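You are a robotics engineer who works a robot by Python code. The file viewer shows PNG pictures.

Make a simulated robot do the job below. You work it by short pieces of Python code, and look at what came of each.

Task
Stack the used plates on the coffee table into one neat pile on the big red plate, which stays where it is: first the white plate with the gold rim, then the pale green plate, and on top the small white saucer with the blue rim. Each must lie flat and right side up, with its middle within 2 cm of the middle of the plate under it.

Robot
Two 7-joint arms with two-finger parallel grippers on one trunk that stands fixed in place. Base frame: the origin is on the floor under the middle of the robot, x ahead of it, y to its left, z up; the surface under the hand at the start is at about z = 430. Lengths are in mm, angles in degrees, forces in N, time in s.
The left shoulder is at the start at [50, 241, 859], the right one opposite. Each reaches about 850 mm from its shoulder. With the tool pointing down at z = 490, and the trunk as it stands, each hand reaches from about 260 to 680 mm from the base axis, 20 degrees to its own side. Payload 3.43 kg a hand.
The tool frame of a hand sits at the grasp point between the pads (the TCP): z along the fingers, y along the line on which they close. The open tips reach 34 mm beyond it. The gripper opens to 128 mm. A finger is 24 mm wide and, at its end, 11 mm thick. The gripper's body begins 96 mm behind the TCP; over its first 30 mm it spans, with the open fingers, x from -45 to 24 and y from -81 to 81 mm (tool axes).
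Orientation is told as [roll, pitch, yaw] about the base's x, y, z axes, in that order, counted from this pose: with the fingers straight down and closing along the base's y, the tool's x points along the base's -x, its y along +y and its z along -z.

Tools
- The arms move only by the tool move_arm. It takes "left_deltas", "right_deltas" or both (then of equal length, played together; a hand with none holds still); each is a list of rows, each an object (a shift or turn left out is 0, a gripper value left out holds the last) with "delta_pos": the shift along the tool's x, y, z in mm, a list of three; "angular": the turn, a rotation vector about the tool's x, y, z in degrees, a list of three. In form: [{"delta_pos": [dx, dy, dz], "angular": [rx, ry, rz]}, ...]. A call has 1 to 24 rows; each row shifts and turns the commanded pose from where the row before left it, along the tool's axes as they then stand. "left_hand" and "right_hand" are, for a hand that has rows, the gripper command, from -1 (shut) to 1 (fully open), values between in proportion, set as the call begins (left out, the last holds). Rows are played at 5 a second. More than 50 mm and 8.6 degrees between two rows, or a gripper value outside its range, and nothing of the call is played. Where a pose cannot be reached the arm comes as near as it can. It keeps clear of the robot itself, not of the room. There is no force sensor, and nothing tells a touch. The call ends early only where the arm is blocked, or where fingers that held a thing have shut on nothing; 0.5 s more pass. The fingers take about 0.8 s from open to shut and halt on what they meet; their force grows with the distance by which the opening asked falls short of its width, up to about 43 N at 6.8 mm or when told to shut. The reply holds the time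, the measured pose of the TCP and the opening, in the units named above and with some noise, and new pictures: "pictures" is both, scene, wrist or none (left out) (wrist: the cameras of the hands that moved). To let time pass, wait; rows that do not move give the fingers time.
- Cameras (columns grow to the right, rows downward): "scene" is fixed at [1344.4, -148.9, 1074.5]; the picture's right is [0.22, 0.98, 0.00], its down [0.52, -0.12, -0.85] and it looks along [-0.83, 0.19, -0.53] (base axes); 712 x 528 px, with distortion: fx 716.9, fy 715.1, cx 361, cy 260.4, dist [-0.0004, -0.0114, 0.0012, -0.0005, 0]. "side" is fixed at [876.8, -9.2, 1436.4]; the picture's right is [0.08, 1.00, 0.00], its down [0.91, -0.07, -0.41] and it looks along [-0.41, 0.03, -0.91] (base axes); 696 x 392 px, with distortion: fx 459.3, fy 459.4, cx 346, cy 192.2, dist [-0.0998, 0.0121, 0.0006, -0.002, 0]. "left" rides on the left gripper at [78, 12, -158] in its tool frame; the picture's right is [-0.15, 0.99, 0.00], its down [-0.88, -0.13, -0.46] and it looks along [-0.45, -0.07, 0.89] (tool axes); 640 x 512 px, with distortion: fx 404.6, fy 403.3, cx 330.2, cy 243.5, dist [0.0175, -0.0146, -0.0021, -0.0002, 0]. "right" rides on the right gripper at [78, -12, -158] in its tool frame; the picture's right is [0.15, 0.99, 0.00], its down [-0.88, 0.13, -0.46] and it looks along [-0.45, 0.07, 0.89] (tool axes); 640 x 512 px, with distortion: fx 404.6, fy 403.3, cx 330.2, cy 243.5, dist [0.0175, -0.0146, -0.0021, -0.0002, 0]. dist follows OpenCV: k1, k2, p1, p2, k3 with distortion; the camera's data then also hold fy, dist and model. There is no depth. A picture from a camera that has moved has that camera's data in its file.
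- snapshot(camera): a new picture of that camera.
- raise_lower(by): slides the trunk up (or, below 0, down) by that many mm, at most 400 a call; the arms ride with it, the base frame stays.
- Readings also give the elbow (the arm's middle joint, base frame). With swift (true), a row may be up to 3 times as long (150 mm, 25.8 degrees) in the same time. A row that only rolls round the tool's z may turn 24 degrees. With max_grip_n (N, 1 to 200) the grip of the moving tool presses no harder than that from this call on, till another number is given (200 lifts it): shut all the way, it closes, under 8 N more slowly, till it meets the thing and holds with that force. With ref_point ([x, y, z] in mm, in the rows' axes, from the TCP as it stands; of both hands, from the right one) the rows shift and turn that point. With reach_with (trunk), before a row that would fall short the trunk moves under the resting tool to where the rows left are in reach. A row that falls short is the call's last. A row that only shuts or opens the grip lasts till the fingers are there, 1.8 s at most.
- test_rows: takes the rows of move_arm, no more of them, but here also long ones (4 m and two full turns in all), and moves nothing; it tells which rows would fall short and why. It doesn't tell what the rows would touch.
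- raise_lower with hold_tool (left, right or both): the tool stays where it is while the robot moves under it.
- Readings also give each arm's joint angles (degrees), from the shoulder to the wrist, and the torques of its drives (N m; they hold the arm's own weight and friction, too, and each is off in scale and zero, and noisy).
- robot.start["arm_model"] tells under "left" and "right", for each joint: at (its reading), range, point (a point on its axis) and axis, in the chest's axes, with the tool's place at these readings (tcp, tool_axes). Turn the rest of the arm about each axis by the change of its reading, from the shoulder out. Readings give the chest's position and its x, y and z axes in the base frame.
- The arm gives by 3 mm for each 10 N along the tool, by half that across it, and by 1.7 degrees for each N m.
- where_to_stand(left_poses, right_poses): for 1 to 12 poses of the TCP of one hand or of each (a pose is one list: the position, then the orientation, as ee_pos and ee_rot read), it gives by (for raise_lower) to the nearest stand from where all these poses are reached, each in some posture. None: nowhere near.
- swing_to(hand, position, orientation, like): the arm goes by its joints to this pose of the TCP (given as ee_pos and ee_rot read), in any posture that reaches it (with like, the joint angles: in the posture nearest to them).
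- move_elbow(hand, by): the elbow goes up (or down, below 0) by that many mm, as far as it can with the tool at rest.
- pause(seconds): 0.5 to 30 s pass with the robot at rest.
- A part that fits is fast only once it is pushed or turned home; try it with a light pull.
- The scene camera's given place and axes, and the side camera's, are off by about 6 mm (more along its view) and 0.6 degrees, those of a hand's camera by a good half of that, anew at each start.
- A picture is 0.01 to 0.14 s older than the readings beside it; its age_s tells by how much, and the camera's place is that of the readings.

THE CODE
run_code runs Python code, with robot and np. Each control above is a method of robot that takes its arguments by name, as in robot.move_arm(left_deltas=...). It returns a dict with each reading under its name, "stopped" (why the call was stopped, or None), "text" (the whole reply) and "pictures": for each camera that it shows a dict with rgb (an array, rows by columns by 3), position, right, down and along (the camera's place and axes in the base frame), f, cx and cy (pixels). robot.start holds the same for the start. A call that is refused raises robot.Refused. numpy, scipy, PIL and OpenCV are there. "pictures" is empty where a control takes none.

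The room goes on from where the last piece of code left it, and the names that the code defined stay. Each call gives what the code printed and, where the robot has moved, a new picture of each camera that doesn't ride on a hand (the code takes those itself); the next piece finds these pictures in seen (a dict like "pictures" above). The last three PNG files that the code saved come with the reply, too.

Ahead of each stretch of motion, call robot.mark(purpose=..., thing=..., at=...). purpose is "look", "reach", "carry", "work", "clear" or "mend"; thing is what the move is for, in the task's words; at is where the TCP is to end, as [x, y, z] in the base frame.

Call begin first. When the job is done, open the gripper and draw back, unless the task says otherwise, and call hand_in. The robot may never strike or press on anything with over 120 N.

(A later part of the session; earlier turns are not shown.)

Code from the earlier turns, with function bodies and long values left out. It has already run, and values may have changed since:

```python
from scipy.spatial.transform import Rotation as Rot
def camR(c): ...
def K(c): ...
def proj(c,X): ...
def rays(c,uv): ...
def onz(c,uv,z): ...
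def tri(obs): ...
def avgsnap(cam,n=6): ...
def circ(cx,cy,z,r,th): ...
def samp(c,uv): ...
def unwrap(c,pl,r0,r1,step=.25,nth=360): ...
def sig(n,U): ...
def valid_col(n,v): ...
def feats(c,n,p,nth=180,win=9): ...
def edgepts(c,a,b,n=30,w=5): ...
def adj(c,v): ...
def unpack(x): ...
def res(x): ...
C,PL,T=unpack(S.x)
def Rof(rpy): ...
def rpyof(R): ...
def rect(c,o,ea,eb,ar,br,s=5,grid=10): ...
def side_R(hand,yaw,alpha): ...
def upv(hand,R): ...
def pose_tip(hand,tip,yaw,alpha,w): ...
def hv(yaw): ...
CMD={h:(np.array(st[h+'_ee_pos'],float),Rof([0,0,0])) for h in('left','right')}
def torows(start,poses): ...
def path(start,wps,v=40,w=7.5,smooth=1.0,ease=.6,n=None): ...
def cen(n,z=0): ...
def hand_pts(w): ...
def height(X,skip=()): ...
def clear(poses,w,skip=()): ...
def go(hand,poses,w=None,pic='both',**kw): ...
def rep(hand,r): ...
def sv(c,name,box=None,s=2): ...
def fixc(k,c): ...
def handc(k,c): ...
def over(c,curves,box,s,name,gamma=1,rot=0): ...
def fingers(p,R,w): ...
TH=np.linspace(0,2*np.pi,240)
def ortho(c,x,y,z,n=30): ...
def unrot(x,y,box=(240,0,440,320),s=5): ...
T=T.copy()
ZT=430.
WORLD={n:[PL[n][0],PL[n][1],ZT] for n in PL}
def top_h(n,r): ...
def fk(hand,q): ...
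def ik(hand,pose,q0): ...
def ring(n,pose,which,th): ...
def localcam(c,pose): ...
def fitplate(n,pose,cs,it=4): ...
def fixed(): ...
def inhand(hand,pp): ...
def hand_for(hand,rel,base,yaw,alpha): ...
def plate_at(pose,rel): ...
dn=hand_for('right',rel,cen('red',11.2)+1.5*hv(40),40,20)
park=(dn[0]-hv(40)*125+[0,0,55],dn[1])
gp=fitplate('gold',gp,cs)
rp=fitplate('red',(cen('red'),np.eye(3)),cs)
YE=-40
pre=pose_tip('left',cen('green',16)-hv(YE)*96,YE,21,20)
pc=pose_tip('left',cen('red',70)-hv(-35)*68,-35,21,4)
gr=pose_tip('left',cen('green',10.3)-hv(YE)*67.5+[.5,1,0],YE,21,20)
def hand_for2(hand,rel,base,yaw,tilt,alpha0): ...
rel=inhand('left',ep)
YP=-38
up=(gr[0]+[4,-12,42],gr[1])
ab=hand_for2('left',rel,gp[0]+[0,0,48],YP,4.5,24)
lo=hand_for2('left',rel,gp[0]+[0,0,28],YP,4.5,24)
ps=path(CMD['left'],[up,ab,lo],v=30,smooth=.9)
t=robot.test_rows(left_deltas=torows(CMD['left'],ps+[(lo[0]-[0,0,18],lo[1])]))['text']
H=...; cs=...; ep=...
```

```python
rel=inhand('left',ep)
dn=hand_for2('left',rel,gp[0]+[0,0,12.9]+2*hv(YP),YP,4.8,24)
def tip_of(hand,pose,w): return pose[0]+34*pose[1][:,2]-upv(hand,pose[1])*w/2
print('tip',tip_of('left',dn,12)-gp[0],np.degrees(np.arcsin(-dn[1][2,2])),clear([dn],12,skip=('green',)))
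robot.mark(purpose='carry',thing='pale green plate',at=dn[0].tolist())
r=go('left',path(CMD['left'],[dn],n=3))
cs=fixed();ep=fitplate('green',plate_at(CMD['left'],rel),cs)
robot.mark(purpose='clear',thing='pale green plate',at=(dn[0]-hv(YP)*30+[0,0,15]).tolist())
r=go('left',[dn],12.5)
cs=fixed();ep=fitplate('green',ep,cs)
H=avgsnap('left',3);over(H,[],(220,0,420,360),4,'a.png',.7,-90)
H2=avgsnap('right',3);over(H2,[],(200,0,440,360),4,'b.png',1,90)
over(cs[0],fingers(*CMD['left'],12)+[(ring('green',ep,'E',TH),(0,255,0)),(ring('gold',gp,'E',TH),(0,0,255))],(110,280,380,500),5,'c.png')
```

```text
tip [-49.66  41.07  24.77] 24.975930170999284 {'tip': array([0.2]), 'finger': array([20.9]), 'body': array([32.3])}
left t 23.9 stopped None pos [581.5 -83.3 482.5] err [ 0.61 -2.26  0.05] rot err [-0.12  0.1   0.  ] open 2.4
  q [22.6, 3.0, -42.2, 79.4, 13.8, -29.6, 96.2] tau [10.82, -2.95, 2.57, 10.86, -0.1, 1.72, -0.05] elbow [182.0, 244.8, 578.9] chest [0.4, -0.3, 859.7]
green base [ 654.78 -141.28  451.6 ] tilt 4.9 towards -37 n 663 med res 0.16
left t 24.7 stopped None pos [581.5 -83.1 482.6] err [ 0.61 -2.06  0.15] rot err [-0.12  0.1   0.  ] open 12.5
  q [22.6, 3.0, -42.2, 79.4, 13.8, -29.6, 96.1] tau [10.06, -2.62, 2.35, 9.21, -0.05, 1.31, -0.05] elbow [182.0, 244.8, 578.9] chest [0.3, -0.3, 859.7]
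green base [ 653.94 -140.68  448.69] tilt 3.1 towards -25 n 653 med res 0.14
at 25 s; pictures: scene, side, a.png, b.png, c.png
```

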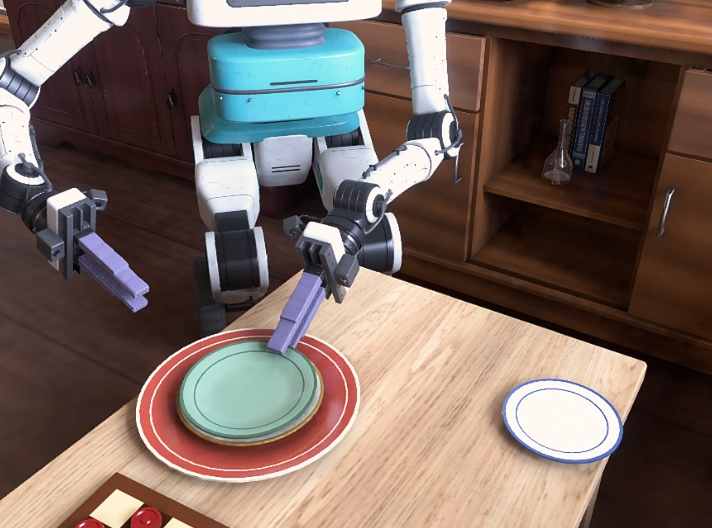

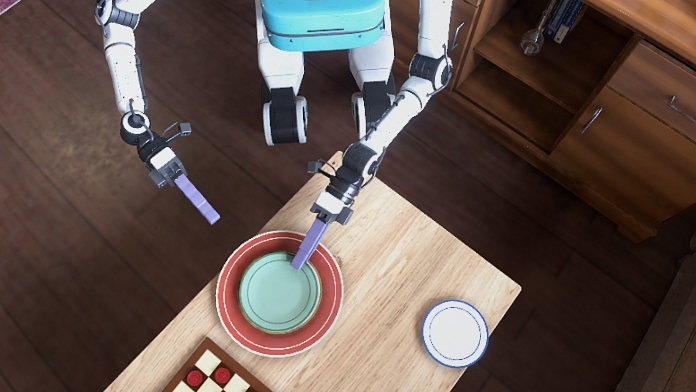

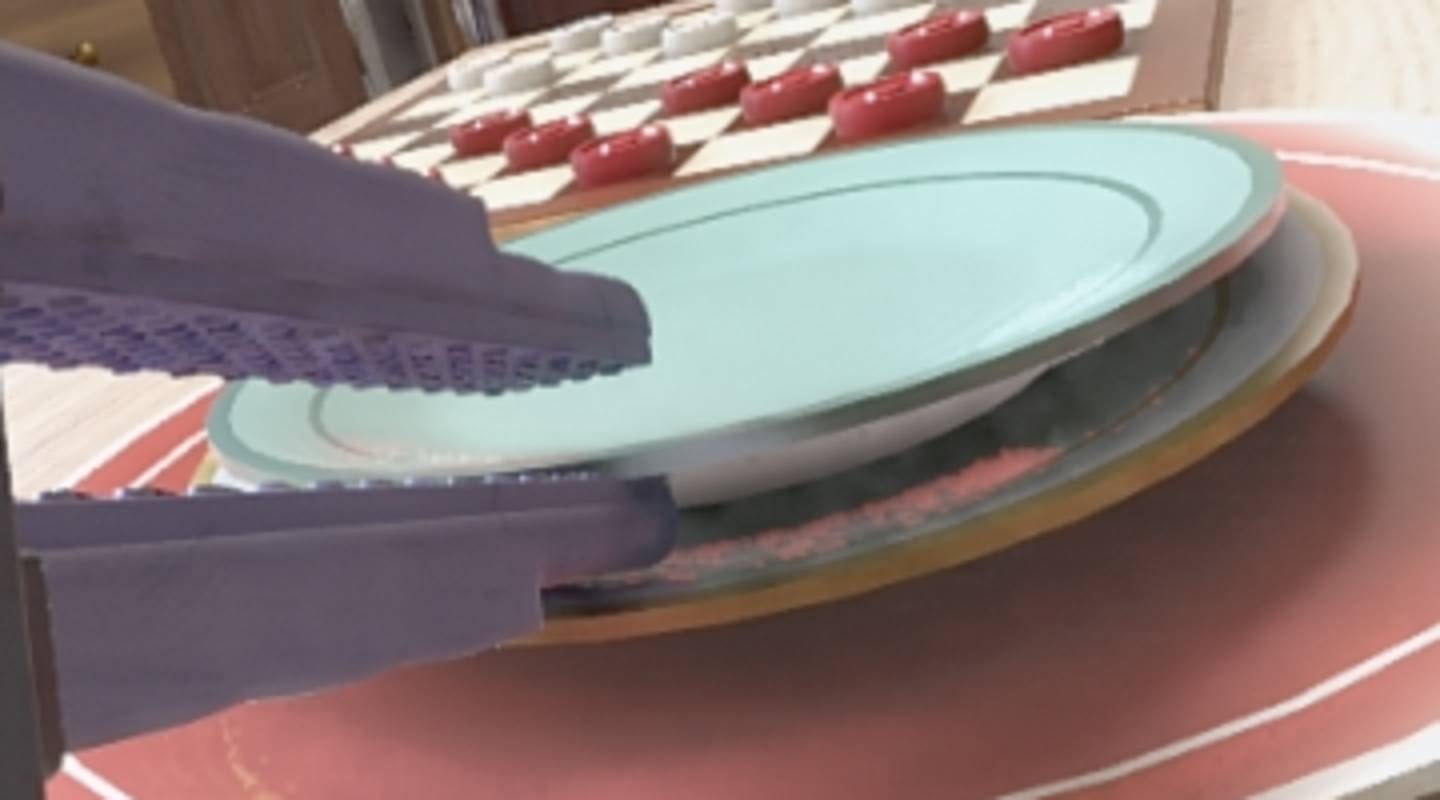

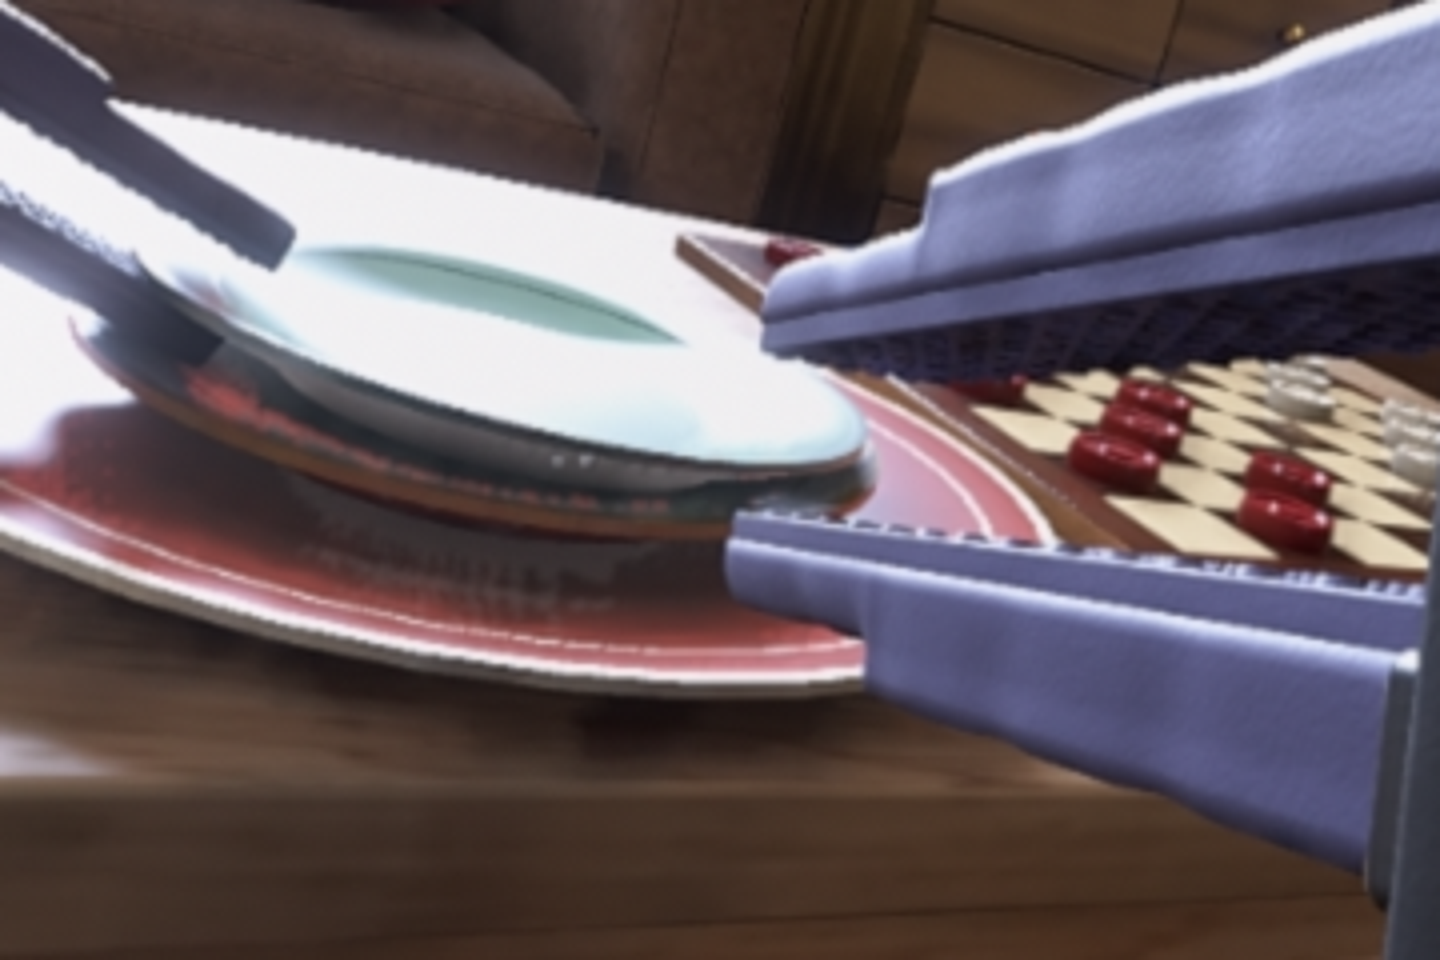

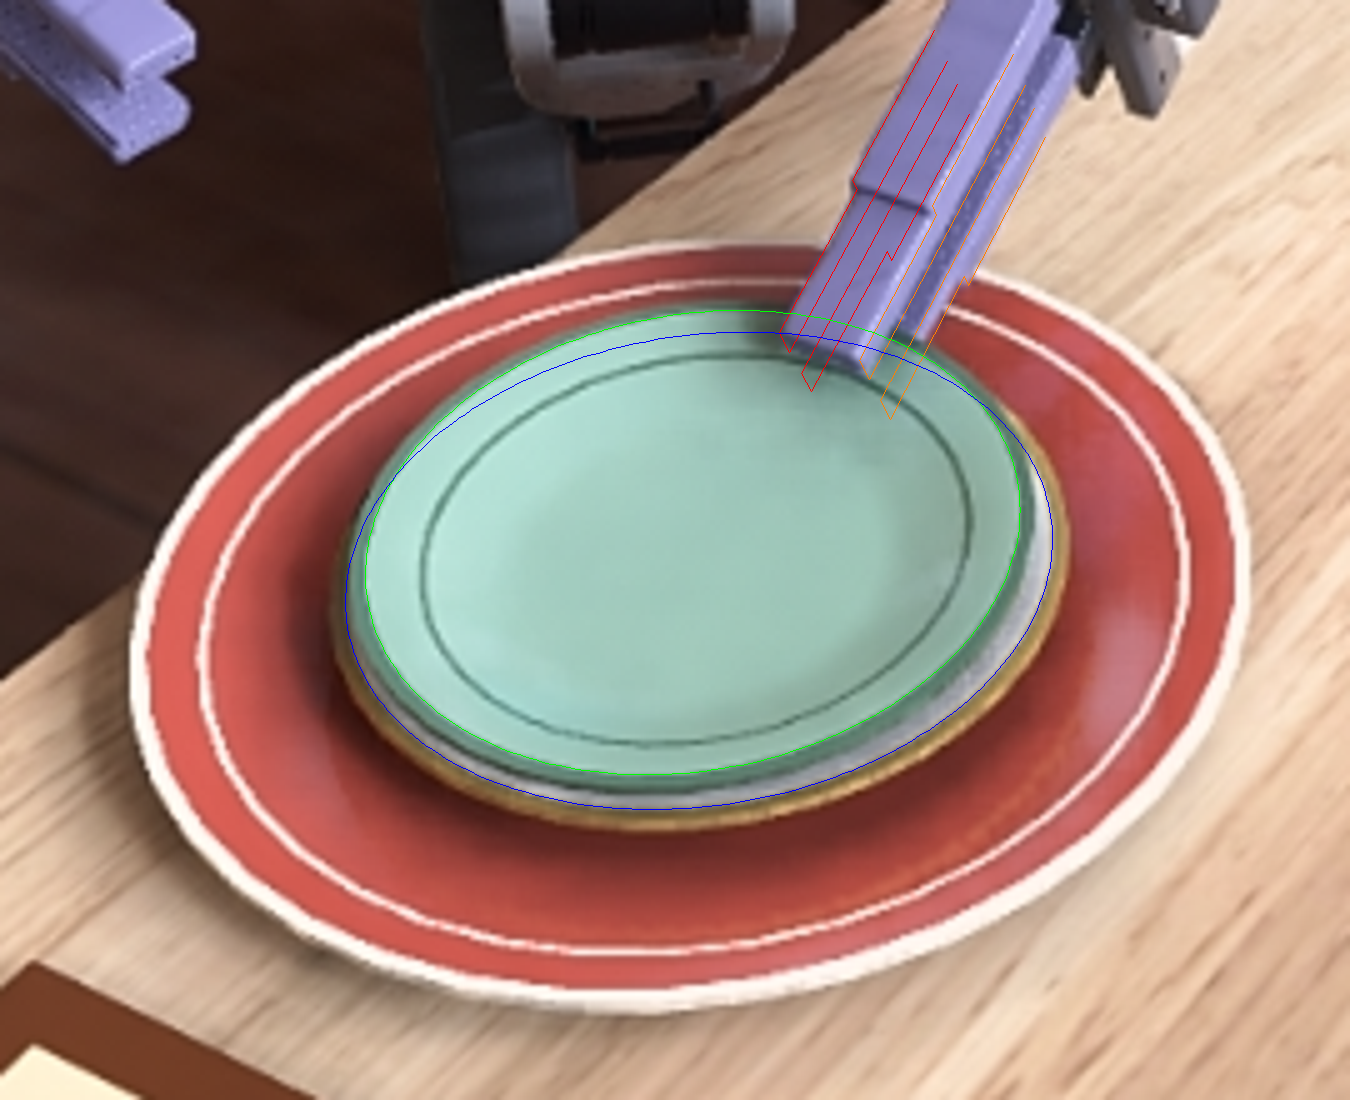

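```python
def pitch_about(hand,pose,w,tip,yaw,da):
    R=Rot.from_rotvec(hv(yaw+90)*np.radians(da)).as_matrix()@pose[1]
    return np.array(tip)-34*R[:,2]+upv(hand,R)*w/2,R
t0=tip_of('left',dn,12.5)
ps=[pitch_about('left',dn,12.5,t0-hv(YP)*d+[0,0,z],YP,a) for d,z,a in[(2,0,2),(6,1,4.5),(11,2.5,6.5),(17,4.4,8),(24,7,9),(33,13,10),(40,22,10)]]
print(clear(ps,12.5,skip=('green',)),robot.test_rows(left_deltas=torows(CMD['left'],ps))['text'])
robot.mark(purpose='clear',thing='pale green plate',at=ps[-1][0].tolist())
r=go('left',ps)
cs=fixed();ep=fitplate('green',(gp[0]+[0,0,8],np.eye(3)),cs);bp=fitplate('blue',(cen('blue'),np.eye(3)),cs)
H=avgsnap('left',3);over(H,[],(220,0,420,360),4,'a.png',.7,-90)
over(cs[0],[(ring('green',ep,'E',TH),(0,255,0)),(ring('gold',gp,'E',TH),(0,0,255)),(ring('red',rp,'E',TH),(0,0,255))],(110,280,380,500),5,'c.png')
print('cabinet foot',onz(C['scene'],[(420,285),(560,322),(705,372)],0),onz(C['side'],[(520,165),(635,240)],0))
print('handle',tri([(C['scene'],(667,212)),(C['side'],(592,120))]),tri([(C['scene'],(458,163)),(C['side'],(457,37))]))
```

```text
{'tip': array([-0.6, -0.8, -0.7, -0.6, 10.9, 22.8, 30.4]), 'finger': array([21.9, 24.3, 26.5, 28.4, 30.4, 56.9, 65.9]), 'body': array([37.3, 44.5, 51. , 56.6, 61.7, 70.2, 79.2])} every row is in reach
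left t 26.6 stopped None pos [552.9 -57.8 510.3] err [0.45 1.02 1.26] rot err [ 0.1   0.17 -0.08] open 12.4
  q [22.9, 5.8, -41.1, 93.1, 15.1, -51.6, 98.1] tau [9.83, -2.63, 2.57, 8.49, -0.06, 0.96, -0.03] elbow [184.1, 259.7, 581.5] chest [0.3, -0.3, 859.7]
green base [ 649.87 -135.81  445.9 ] tilt 0.1 towards 107 n 720 med res 0.16
blue base [770.46 225.48 430.04] tilt 0.0 towards 160 n 712 med res 0.18
cabinet foot [[-179.26  351.62    0.  ]
 [  56.34  642.43    0.  ]
 [ 302.81  877.07    0.  ]] [[ 170.84  666.04    0.  ]
 [ 485.28 1007.04    0.  ]]
handle (array([241.15, 722.15, 395.04]), [array([ 0.1, -0. ]), array([-0.1, -0. ])]) (array([-77.88, 395.23, 394.93]), [array([ 0.5, -0. ]), array([-0.4, -0.1])])
at 27 s; pictures: scene, side, a.png, c.png
```

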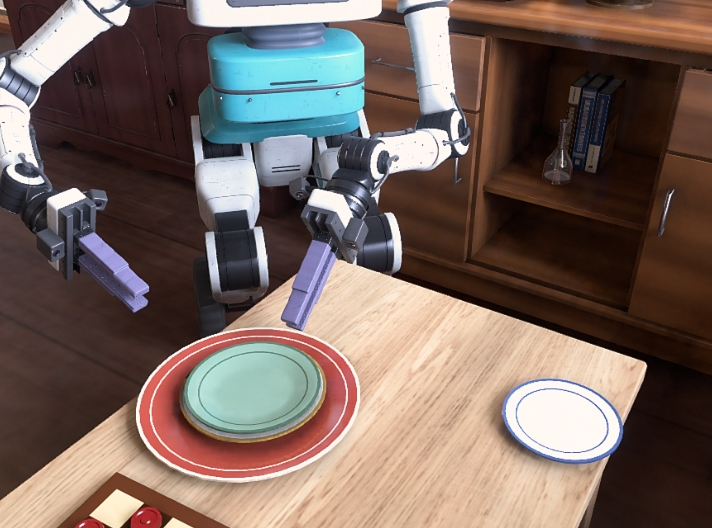

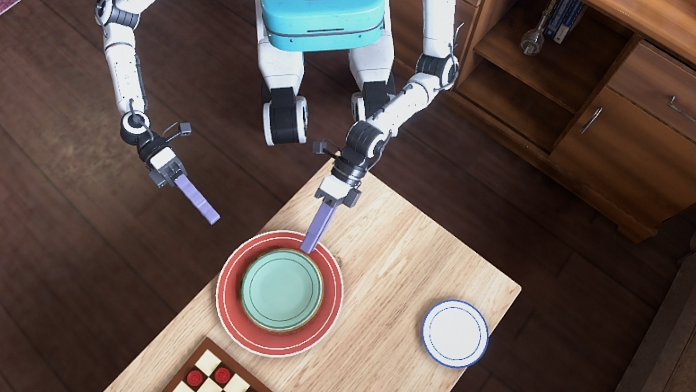

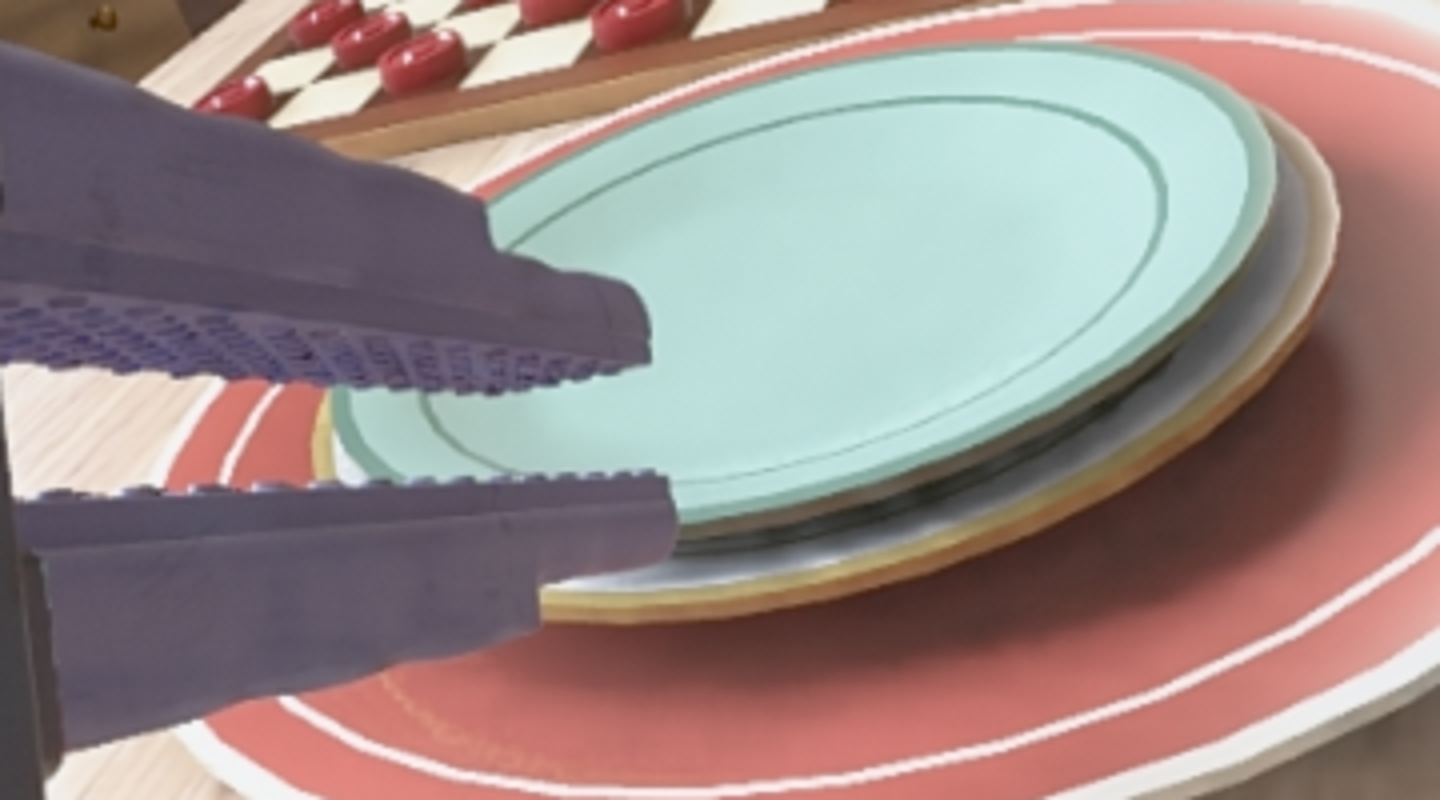

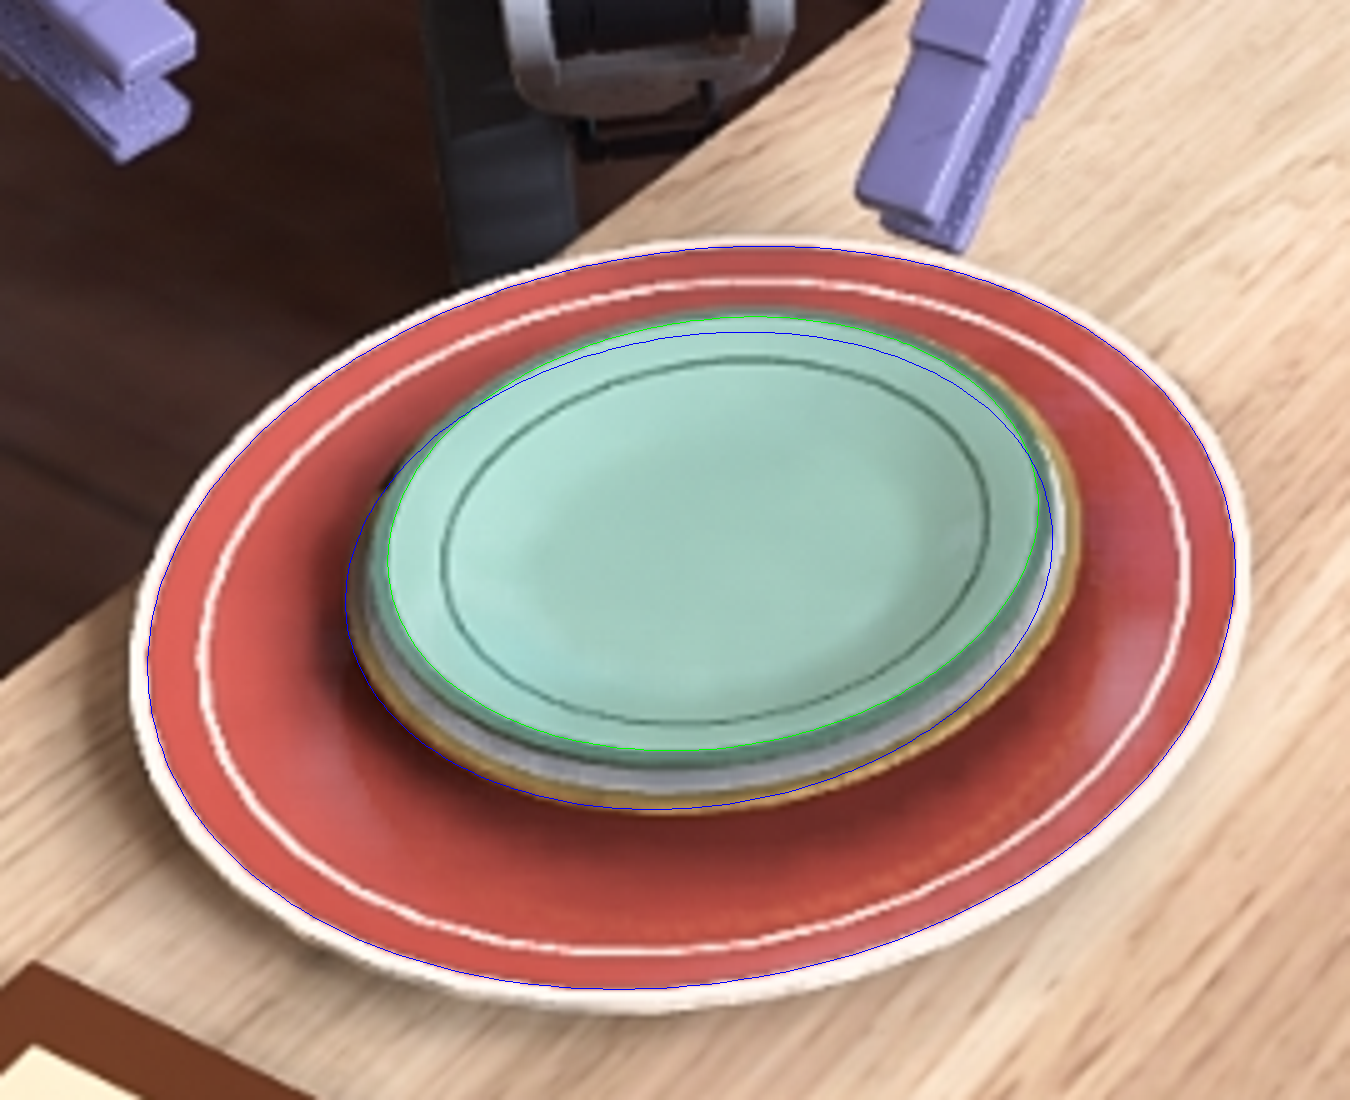

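```python
WORLD['green']=list(ep[0]);WORLD['gold']=[648.3,-137,437.9]
def heel_pose(pt,yaw,al,w=20):
    R=side_R('left',yaw,al);return pose_tip('left',np.array(pt)+upv('left',R)*11,yaw,al,w)
DD=165
vB=lambda X:(np.array(X)[:2]-T[:2])@np.array([np.sin(T[3]),-np.cos(T[3])])
c0=cen('blue',5)+8*hv(DD);Ld=(vB(cen('blue'))-50)/np.cos(np.radians(DD-135));c1=c0+Ld*hv(DD)
tch=heel_pose(c0,-25,35);ab=heel_pose(c0+[-5,-12,42],-25,35);end=heel_pose(c1,-42,28)
ps=path(CMD['left'],[ab,(tch[0]+[0,0,3],tch[1])],v=40,smooth=.8)+[tch]
bc=cen('blue')+Ld*hv(DD)
pre=pose_tip('left',bc+[0,0,7]-hv(-45)*85,-45,12,20);gr=pose_tip('left',bc+[0,0,4]-hv(-45)*54,-45,12,20)
print(len(ps),clear(ps,20),Ld,bc)
t=robot.test_rows(left_deltas=torows(CMD['left'],ps+[end,(end[0]+[0,0,20],end[1]),(pre[0]+[0,0,20],pre[1]),pre,gr]))['text'];print(t)
q=np.array(r['left_joint angles'])
for x in(tch,end,pre,gr): q,e=ik('left',x,q);print(q,e,fk('left',q)[2][3])
if 'every row' in t:
    robot.mark(purpose='reach',thing='small white saucer with the blue rim',at=tch[0].tolist())
    r=go('left',ps,20)
    cs=fixed();bp=fitplate('blue',bp,cs)
    H=avgsnap('left',3);over(H,[],(220,0,460,360),4,'a.png',1,-90)
    over(cs[0],fingers(*CMD['left'],20)+[(ring('blue',bp,'E',TH),(0,255,0))],(470,320,660,480),6,'c.png')
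```

```text
13 {'tip': array([26.1, 23.4, 32.9, 43.8, 44.3, 44.9, 45.4, 46. , 34.4, 29.5,  9.2, -1. , -4. ]), 'finger': array([63.1, 63.6, 64.1, 64.7, 65.2, 65.8, 66.3, 66.9, 53.5, 48. , 28.6, 18.6, 15.6]), 'body': array([79.5, 80.1, 80.7, 81.3, 81.9, 82.5, 83.1, 83.7, 84.1, 76.2, 55.9, 45.7, 42.7])} 152.64803416520064 [622.99 265.02 430.  ]
every row is in reach
[ 45.09  14.26 -18.22  40.77  57.79 -36.19  46.08] 0.042054709418568884 [277.21 311.49 659.8 ]
[ 16.61  27.69  -3.53  72.32  81.97 -52.67  22.86] 0.007704322192366148 [147.73 384.09 601.67]
[ 11.06  25.17  15.06  57.46 103.32 -69.06  -9.81] 0.010128818653457298 [122.33 377.69 590.09]
[ 14.51  23.09  12.85  55.15 101.57 -66.86 -10.09] 0.0008454607716002508 [139.83 366.82 590.07]
left t 29.4 stopped None pos [748.3 234.1 473.8] err [-0.08 -0.17  2.1 ] rot err [-0.22 -0.23 -0.3 ] open 19.3
  q [46.8, 18.1, -29.2, 41.1, 66.3, -33.1, 48.9] tau [13.59, 1.54, 2.26, 6.55, -0.04, 0.5, 0.04] elbow [277.7, 327.9, 668.4] chest [-0.0, -0.4, 859.1]
blue base [771.25 225.43 430.23] tilt 0.1 towards 174 n 550 med res 0.14
at 29 s; pictures: scene, side, a.png, c.png
```

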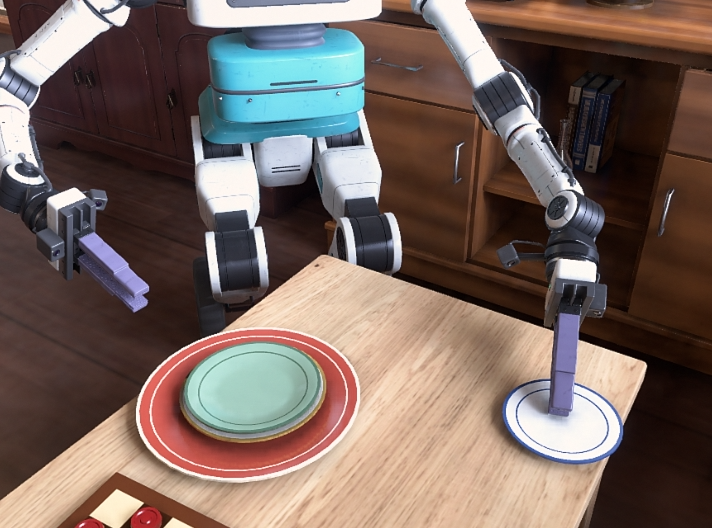

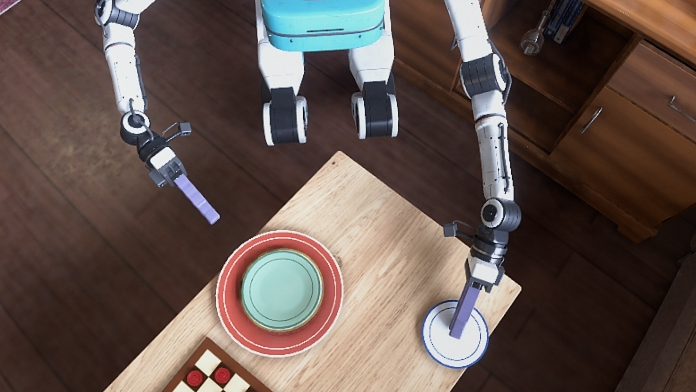

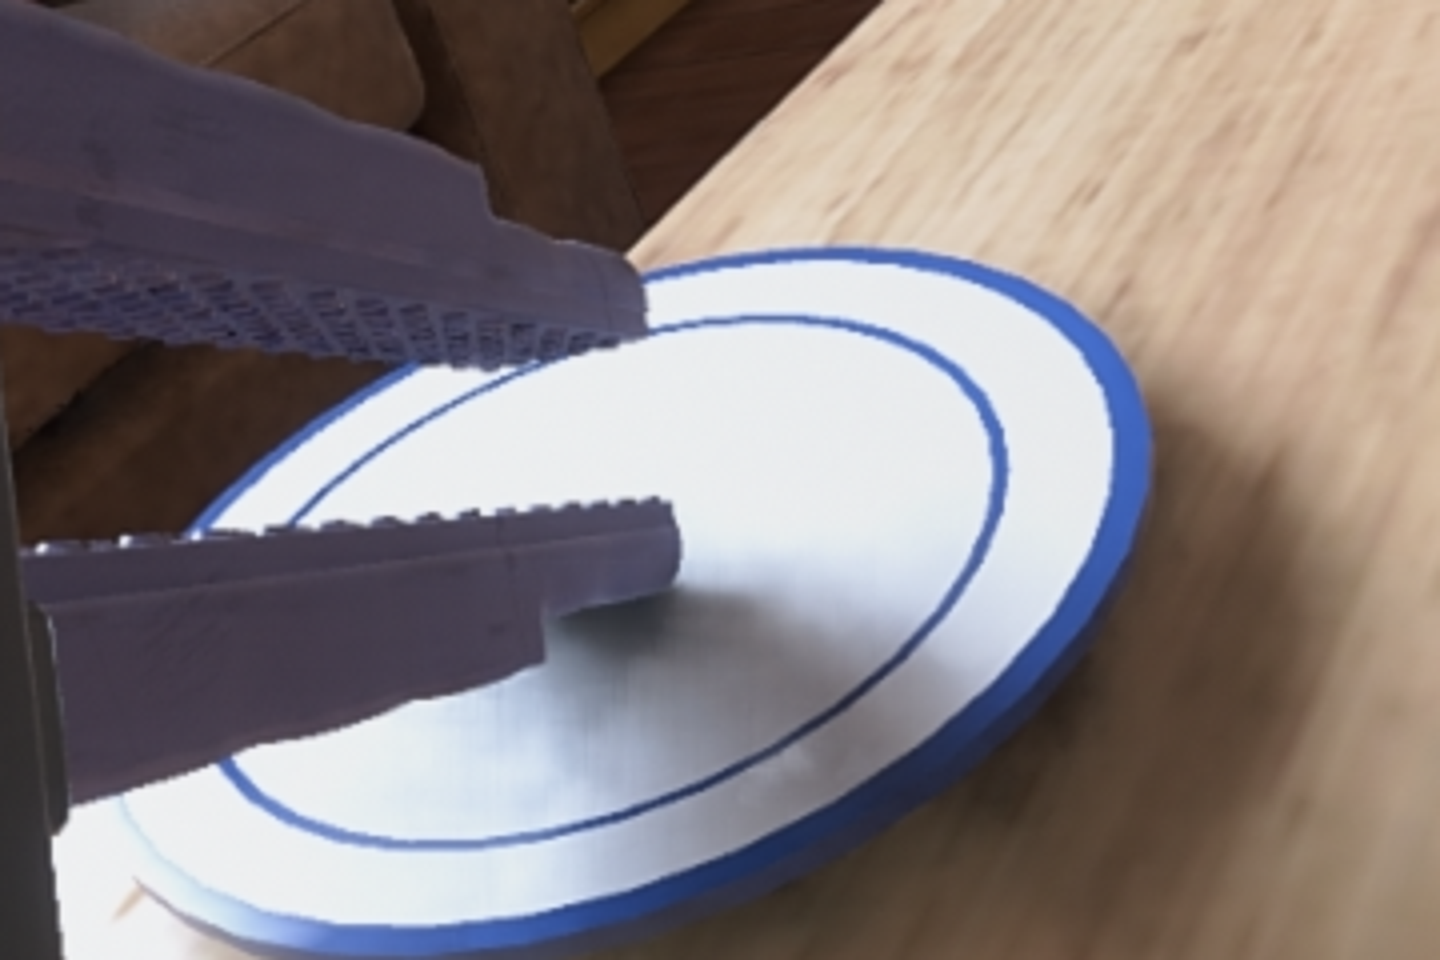

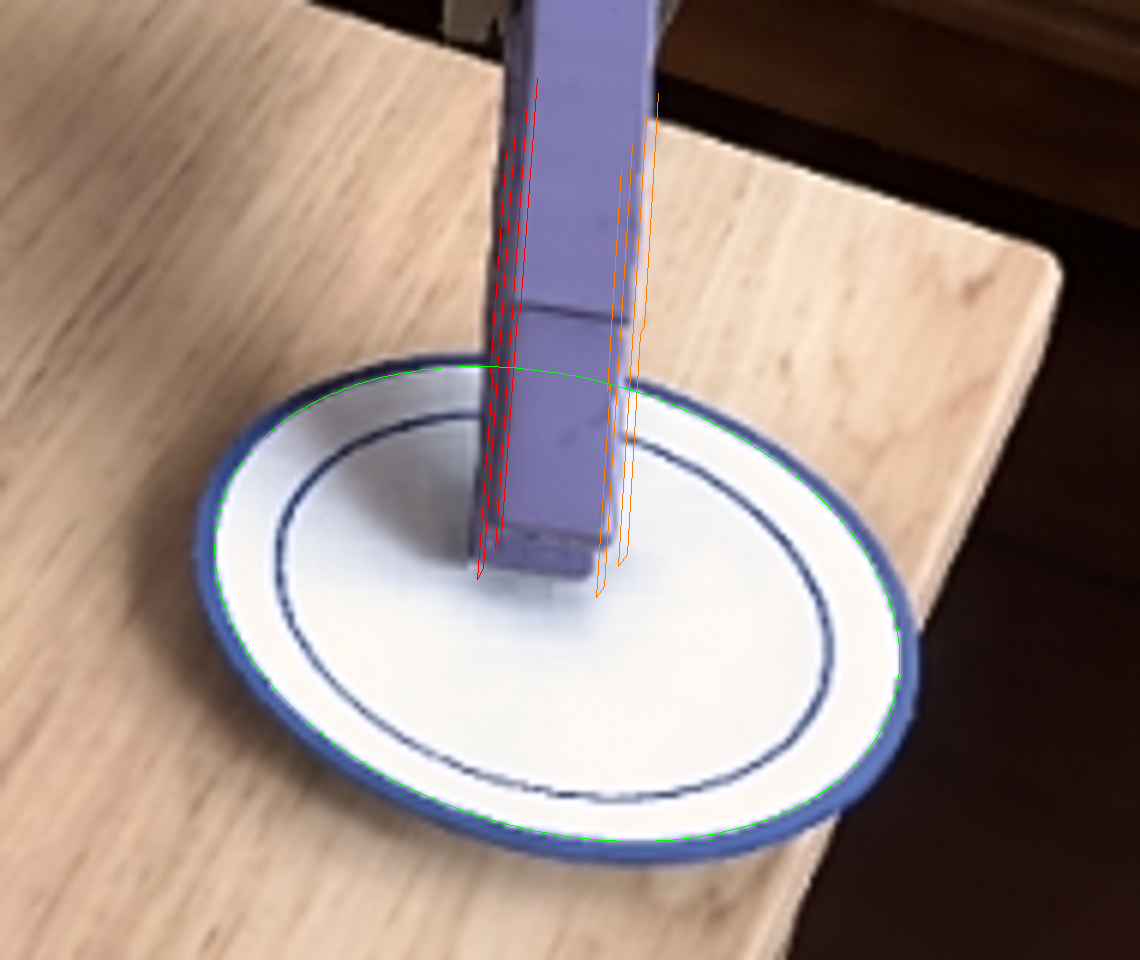

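```python
def dragp(f): return heel_pose(c0+(c1-c0)*f,-25-17*f,35-7*f)
robot.mark(purpose='work',thing='small white saucer with the blue rim',at=end[0].tolist())
r=go('left',[dragp(f) for f in(.04,.11,.19,.25)])
cs=fixed();ex=cen('blue')+.25*Ld*hv(DD);bp=fitplate('blue',(ex,np.eye(3)),cs);print(ex)
over(cs[0],fingers(*CMD['left'],20)+[(ring('blue',bp,'E',TH),(0,255,0))],(470,300,660,480),6,'c.png')
```

```text
left t 30.5 stopped None pos [711.6 244.8 473.5] err [ 0.52 -0.93  2.3 ] rot err [-0.21 -0.17  0.25] open 19.1
  q [38.3, 24.2, -27.2, 54.5, 69.6, -35.5, 47.5] tau [11.43, 2.64, 3.08, 5.18, 0.05, -0.16, -0.01] elbow [243.4, 360.6, 642.6] chest [0.2, -0.4, 859.0]
blue base [736.57 232.32 430.18] tilt 0.1 towards -178 n 570 med res 0.16
[733.57 235.39 430.  ]
at 31 s; pictures: scene, side, c.png
```

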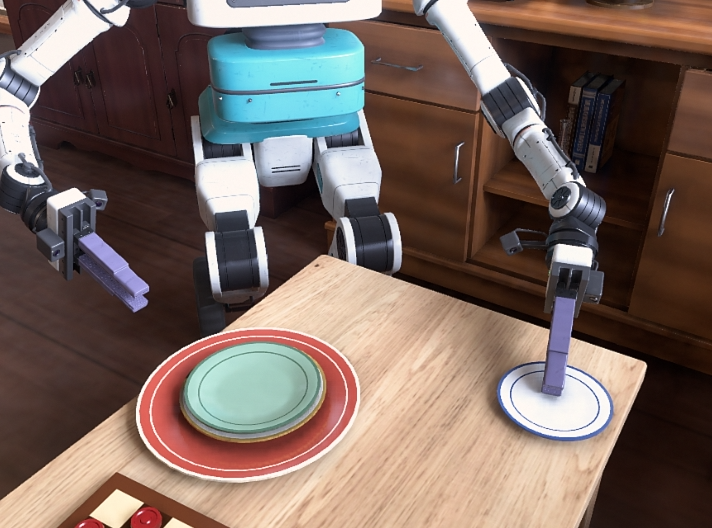

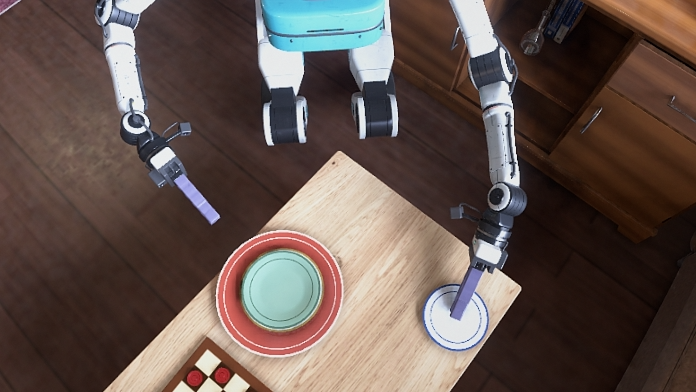

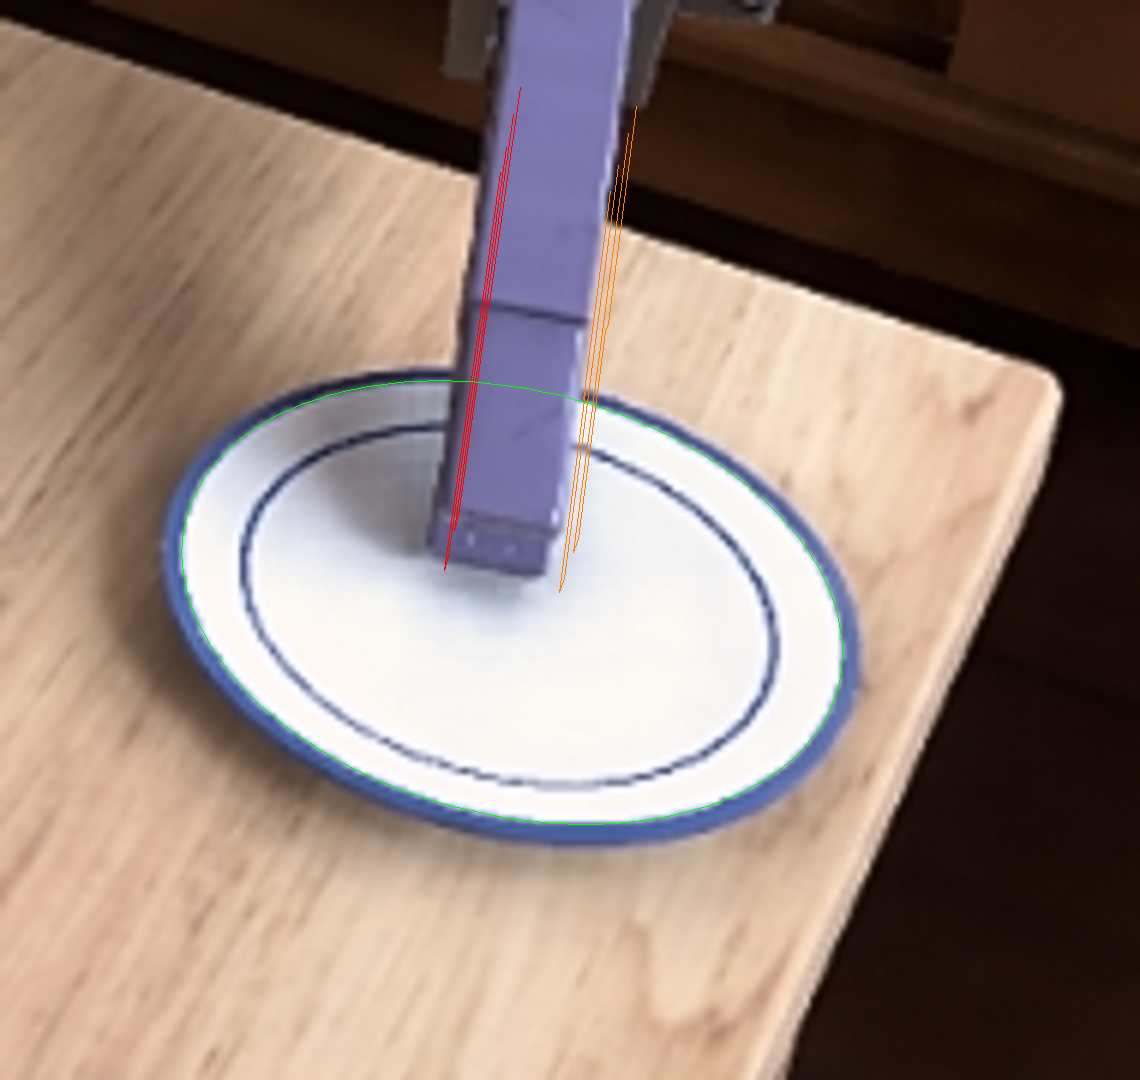

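```python
robot.mark(purpose='work',thing='small white saucer with the blue rim',at=dragp(1.045)[0].tolist())
r=go('left',[dragp(f) for f in(.31,.42,.54,.66,.78,.89,.97,1.025,1.045)])
cs=fixed();ex=cen('blue')+1.01*Ld*hv(DD);bp=fitplate('blue',(ex,np.eye(3)),cs);print(ex,'overhang',71-vB(bp[0]))
over(cs[0],fingers(*CMD['left'],20)+[(ring('blue',bp,'E',TH),(0,255,0))],(440,240,640,400),6,'c.png')
over(cs[1],[(ring('blue',bp,'E',TH),(0,255,0))],(390,190,560,330),6,'b.png')
```

```text
left t 32.8 stopped None pos [594.9 281.5 471.6] err [ 1.22 -1.19  2.21] rot err [-0.2  -0.07  0.17] open 19.1
  q [17.5, 36.9, -16.2, 73.3, 95.0, -44.0, 22.5] tau [7.48, 5.44, 3.34, 5.19, -0.07, -0.2, 0.09] elbow [145.5, 422.0, 627.7] chest [0.1, -0.4, 859.1]
blue base [624.36 260.53 429.88] tilt 0.1 towards -144 n 600 med res 0.18
[621.51 265.42 430.  ] overhang 16.8868432542655
at 33 s; pictures: scene, side, c.png, b.png
```

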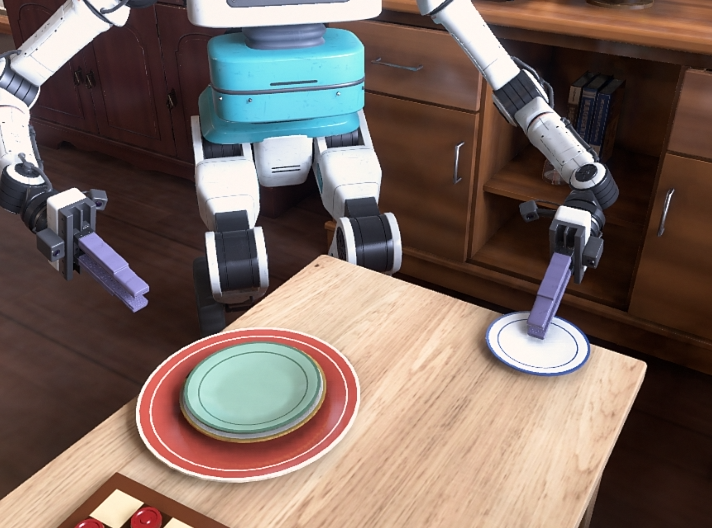

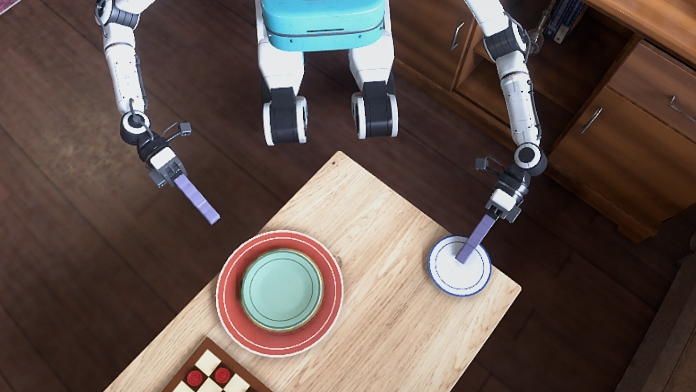

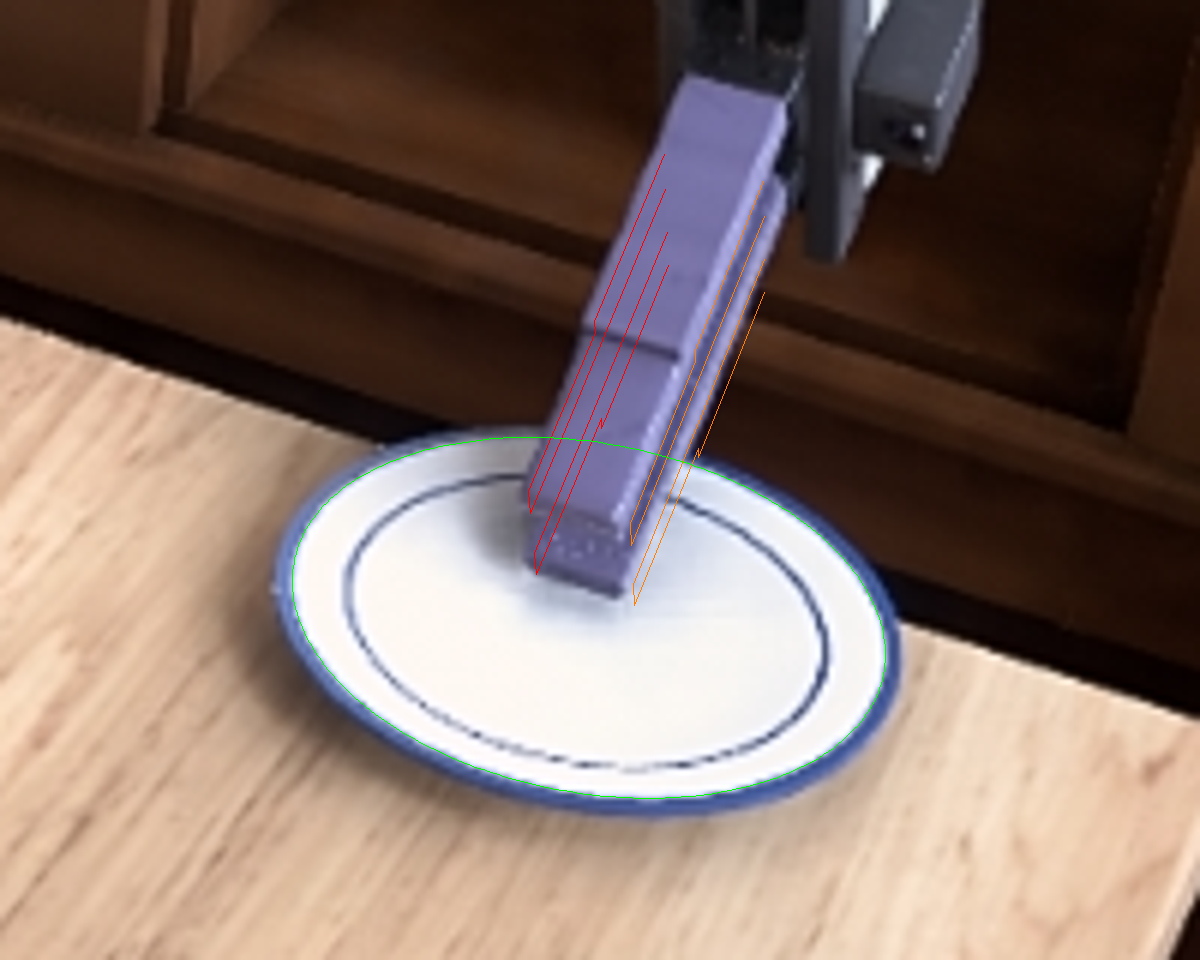

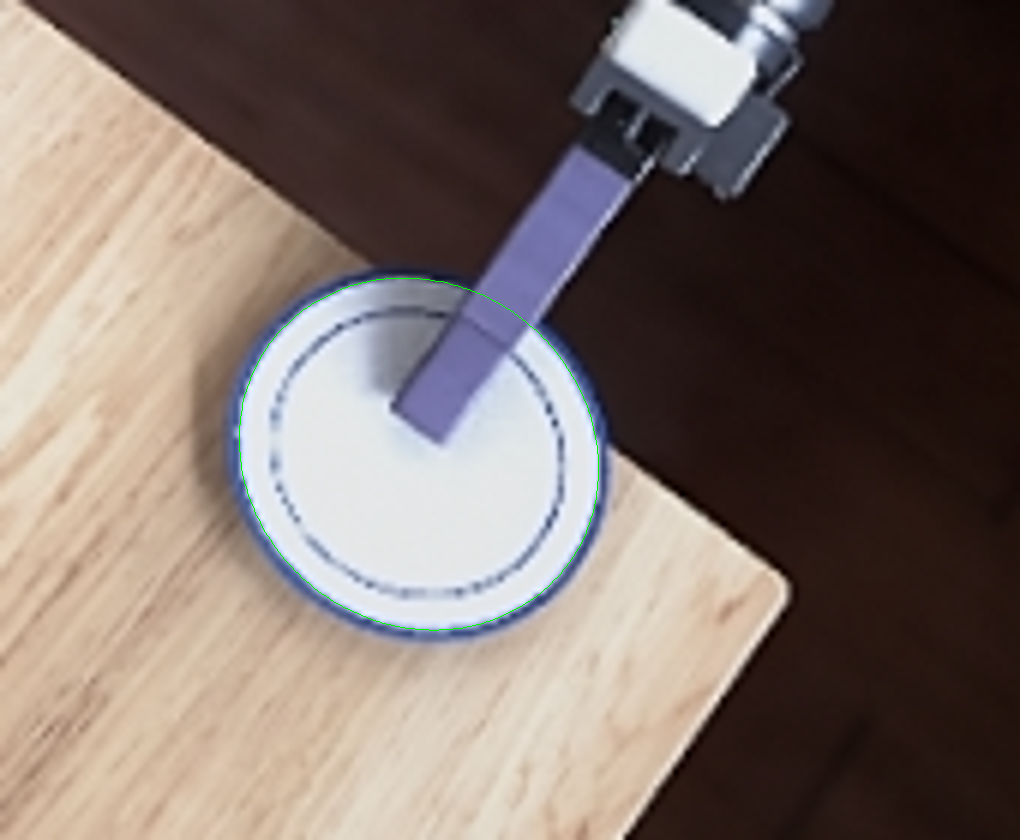

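```python
f=1.045;h0=c0+(c1-c0)*f;y0=-25-17*f;a0=35-7*f
bc=np.r_[bp[0][:2],ZT]+4.5*hv(135);WORLD['blue']=list(bc)
s1=heel_pose(h0+4*hv(135),y0,a0);s2=heel_pose(h0+5*hv(135)+[0,0,5],y0,a0)
w1=heel_pose(bc+32*hv(135)+[0,0,20],-44,24);w2=heel_pose(bc+88*hv(135)+[0,0,20],-45,15)
pre=pose_tip('left',bc+83*hv(135)+[0,0,6],-45,13,20)
ps=[s1,s2]+path(s2,[w1,w2,pre],v=16,smooth=.7)
gr=pose_tip('left',bc+55*hv(135)+[0,0,3],-45,13,20)
print(len(ps),clear(ps,20));print([(round(np.linalg.norm((tip_of('left',q,20)-bc)[:2])),round(tip_of('left',q,20)[2]-ZT)) for q in ps])
t=robot.test_rows(left_deltas=torows(CMD['left'],ps+[gr]))['text'];print(t)
if 'every row' in t and clear(ps[2:],20)['tip'].min()>3:
    robot.mark(purpose='reach',thing='small white saucer with the blue rim',at=gr[0].tolist())
    r=go('left',ps)
    cs=fixed();bp=fitplate('blue',(bc,np.eye(3)),cs);print('overhang',71-vB(bp[0]))
    cv=fingers(*CMD['left'],20)+[(circ(bp[0][0],bp[0][1],444.05,71,TH),(0,255,0))]
    H=avgsnap('left',3);over(H,cv,(240,0,440,360),4,'a.png',.8,-90)
    over(cs[0],cv,(440,240,640,400),6,'c.png')
```

```text
11 {'tip': array([ -4. ,   1. ,   4.6,  10. ,  10.1,   7.8,  16.6, 449. , 439. , 429.4, 425.3]), 'finger': array([  8.2,  13. ,  14.8,  69.8,  67.2, 459.4, 457.8, 455.2, 444.2, 434. , 429.6]), 'body': array([455.6, 460.6, 461. , 460.7, 456.4, 451.3, 446.2, 440.4, 427.1, 415.6, 410.7])}
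[(12, 15), (13, 20), (18, 23), (28, 29), (42, 30), (55, 30), (69, 30), (81, 30), (84, 20), (83, 10), (83, 6)]
every row is in reach
left t 35.3 stopped None pos [539.4 344.4 453.8] err [-1.25  0.16  0.41] rot err [-0.    0.28  0.2 ] open 19.6
  q [8.6, 32.7, 2.1, 60.2, 116.6, -60.5, -10.4] tau [7.7, 6.32, 3.29, 7.48, 0.48, -0.12, 0.09] elbow [110.0, 410.6, 603.8] chest [0.3, -0.3, 859.1]
blue base [619.23 263.97 430.06] tilt 0.0 towards -141 n 720 med res 0.22
overhang 22.949566226668793
at 35 s; pictures: scene, side, a.png, c.png
```

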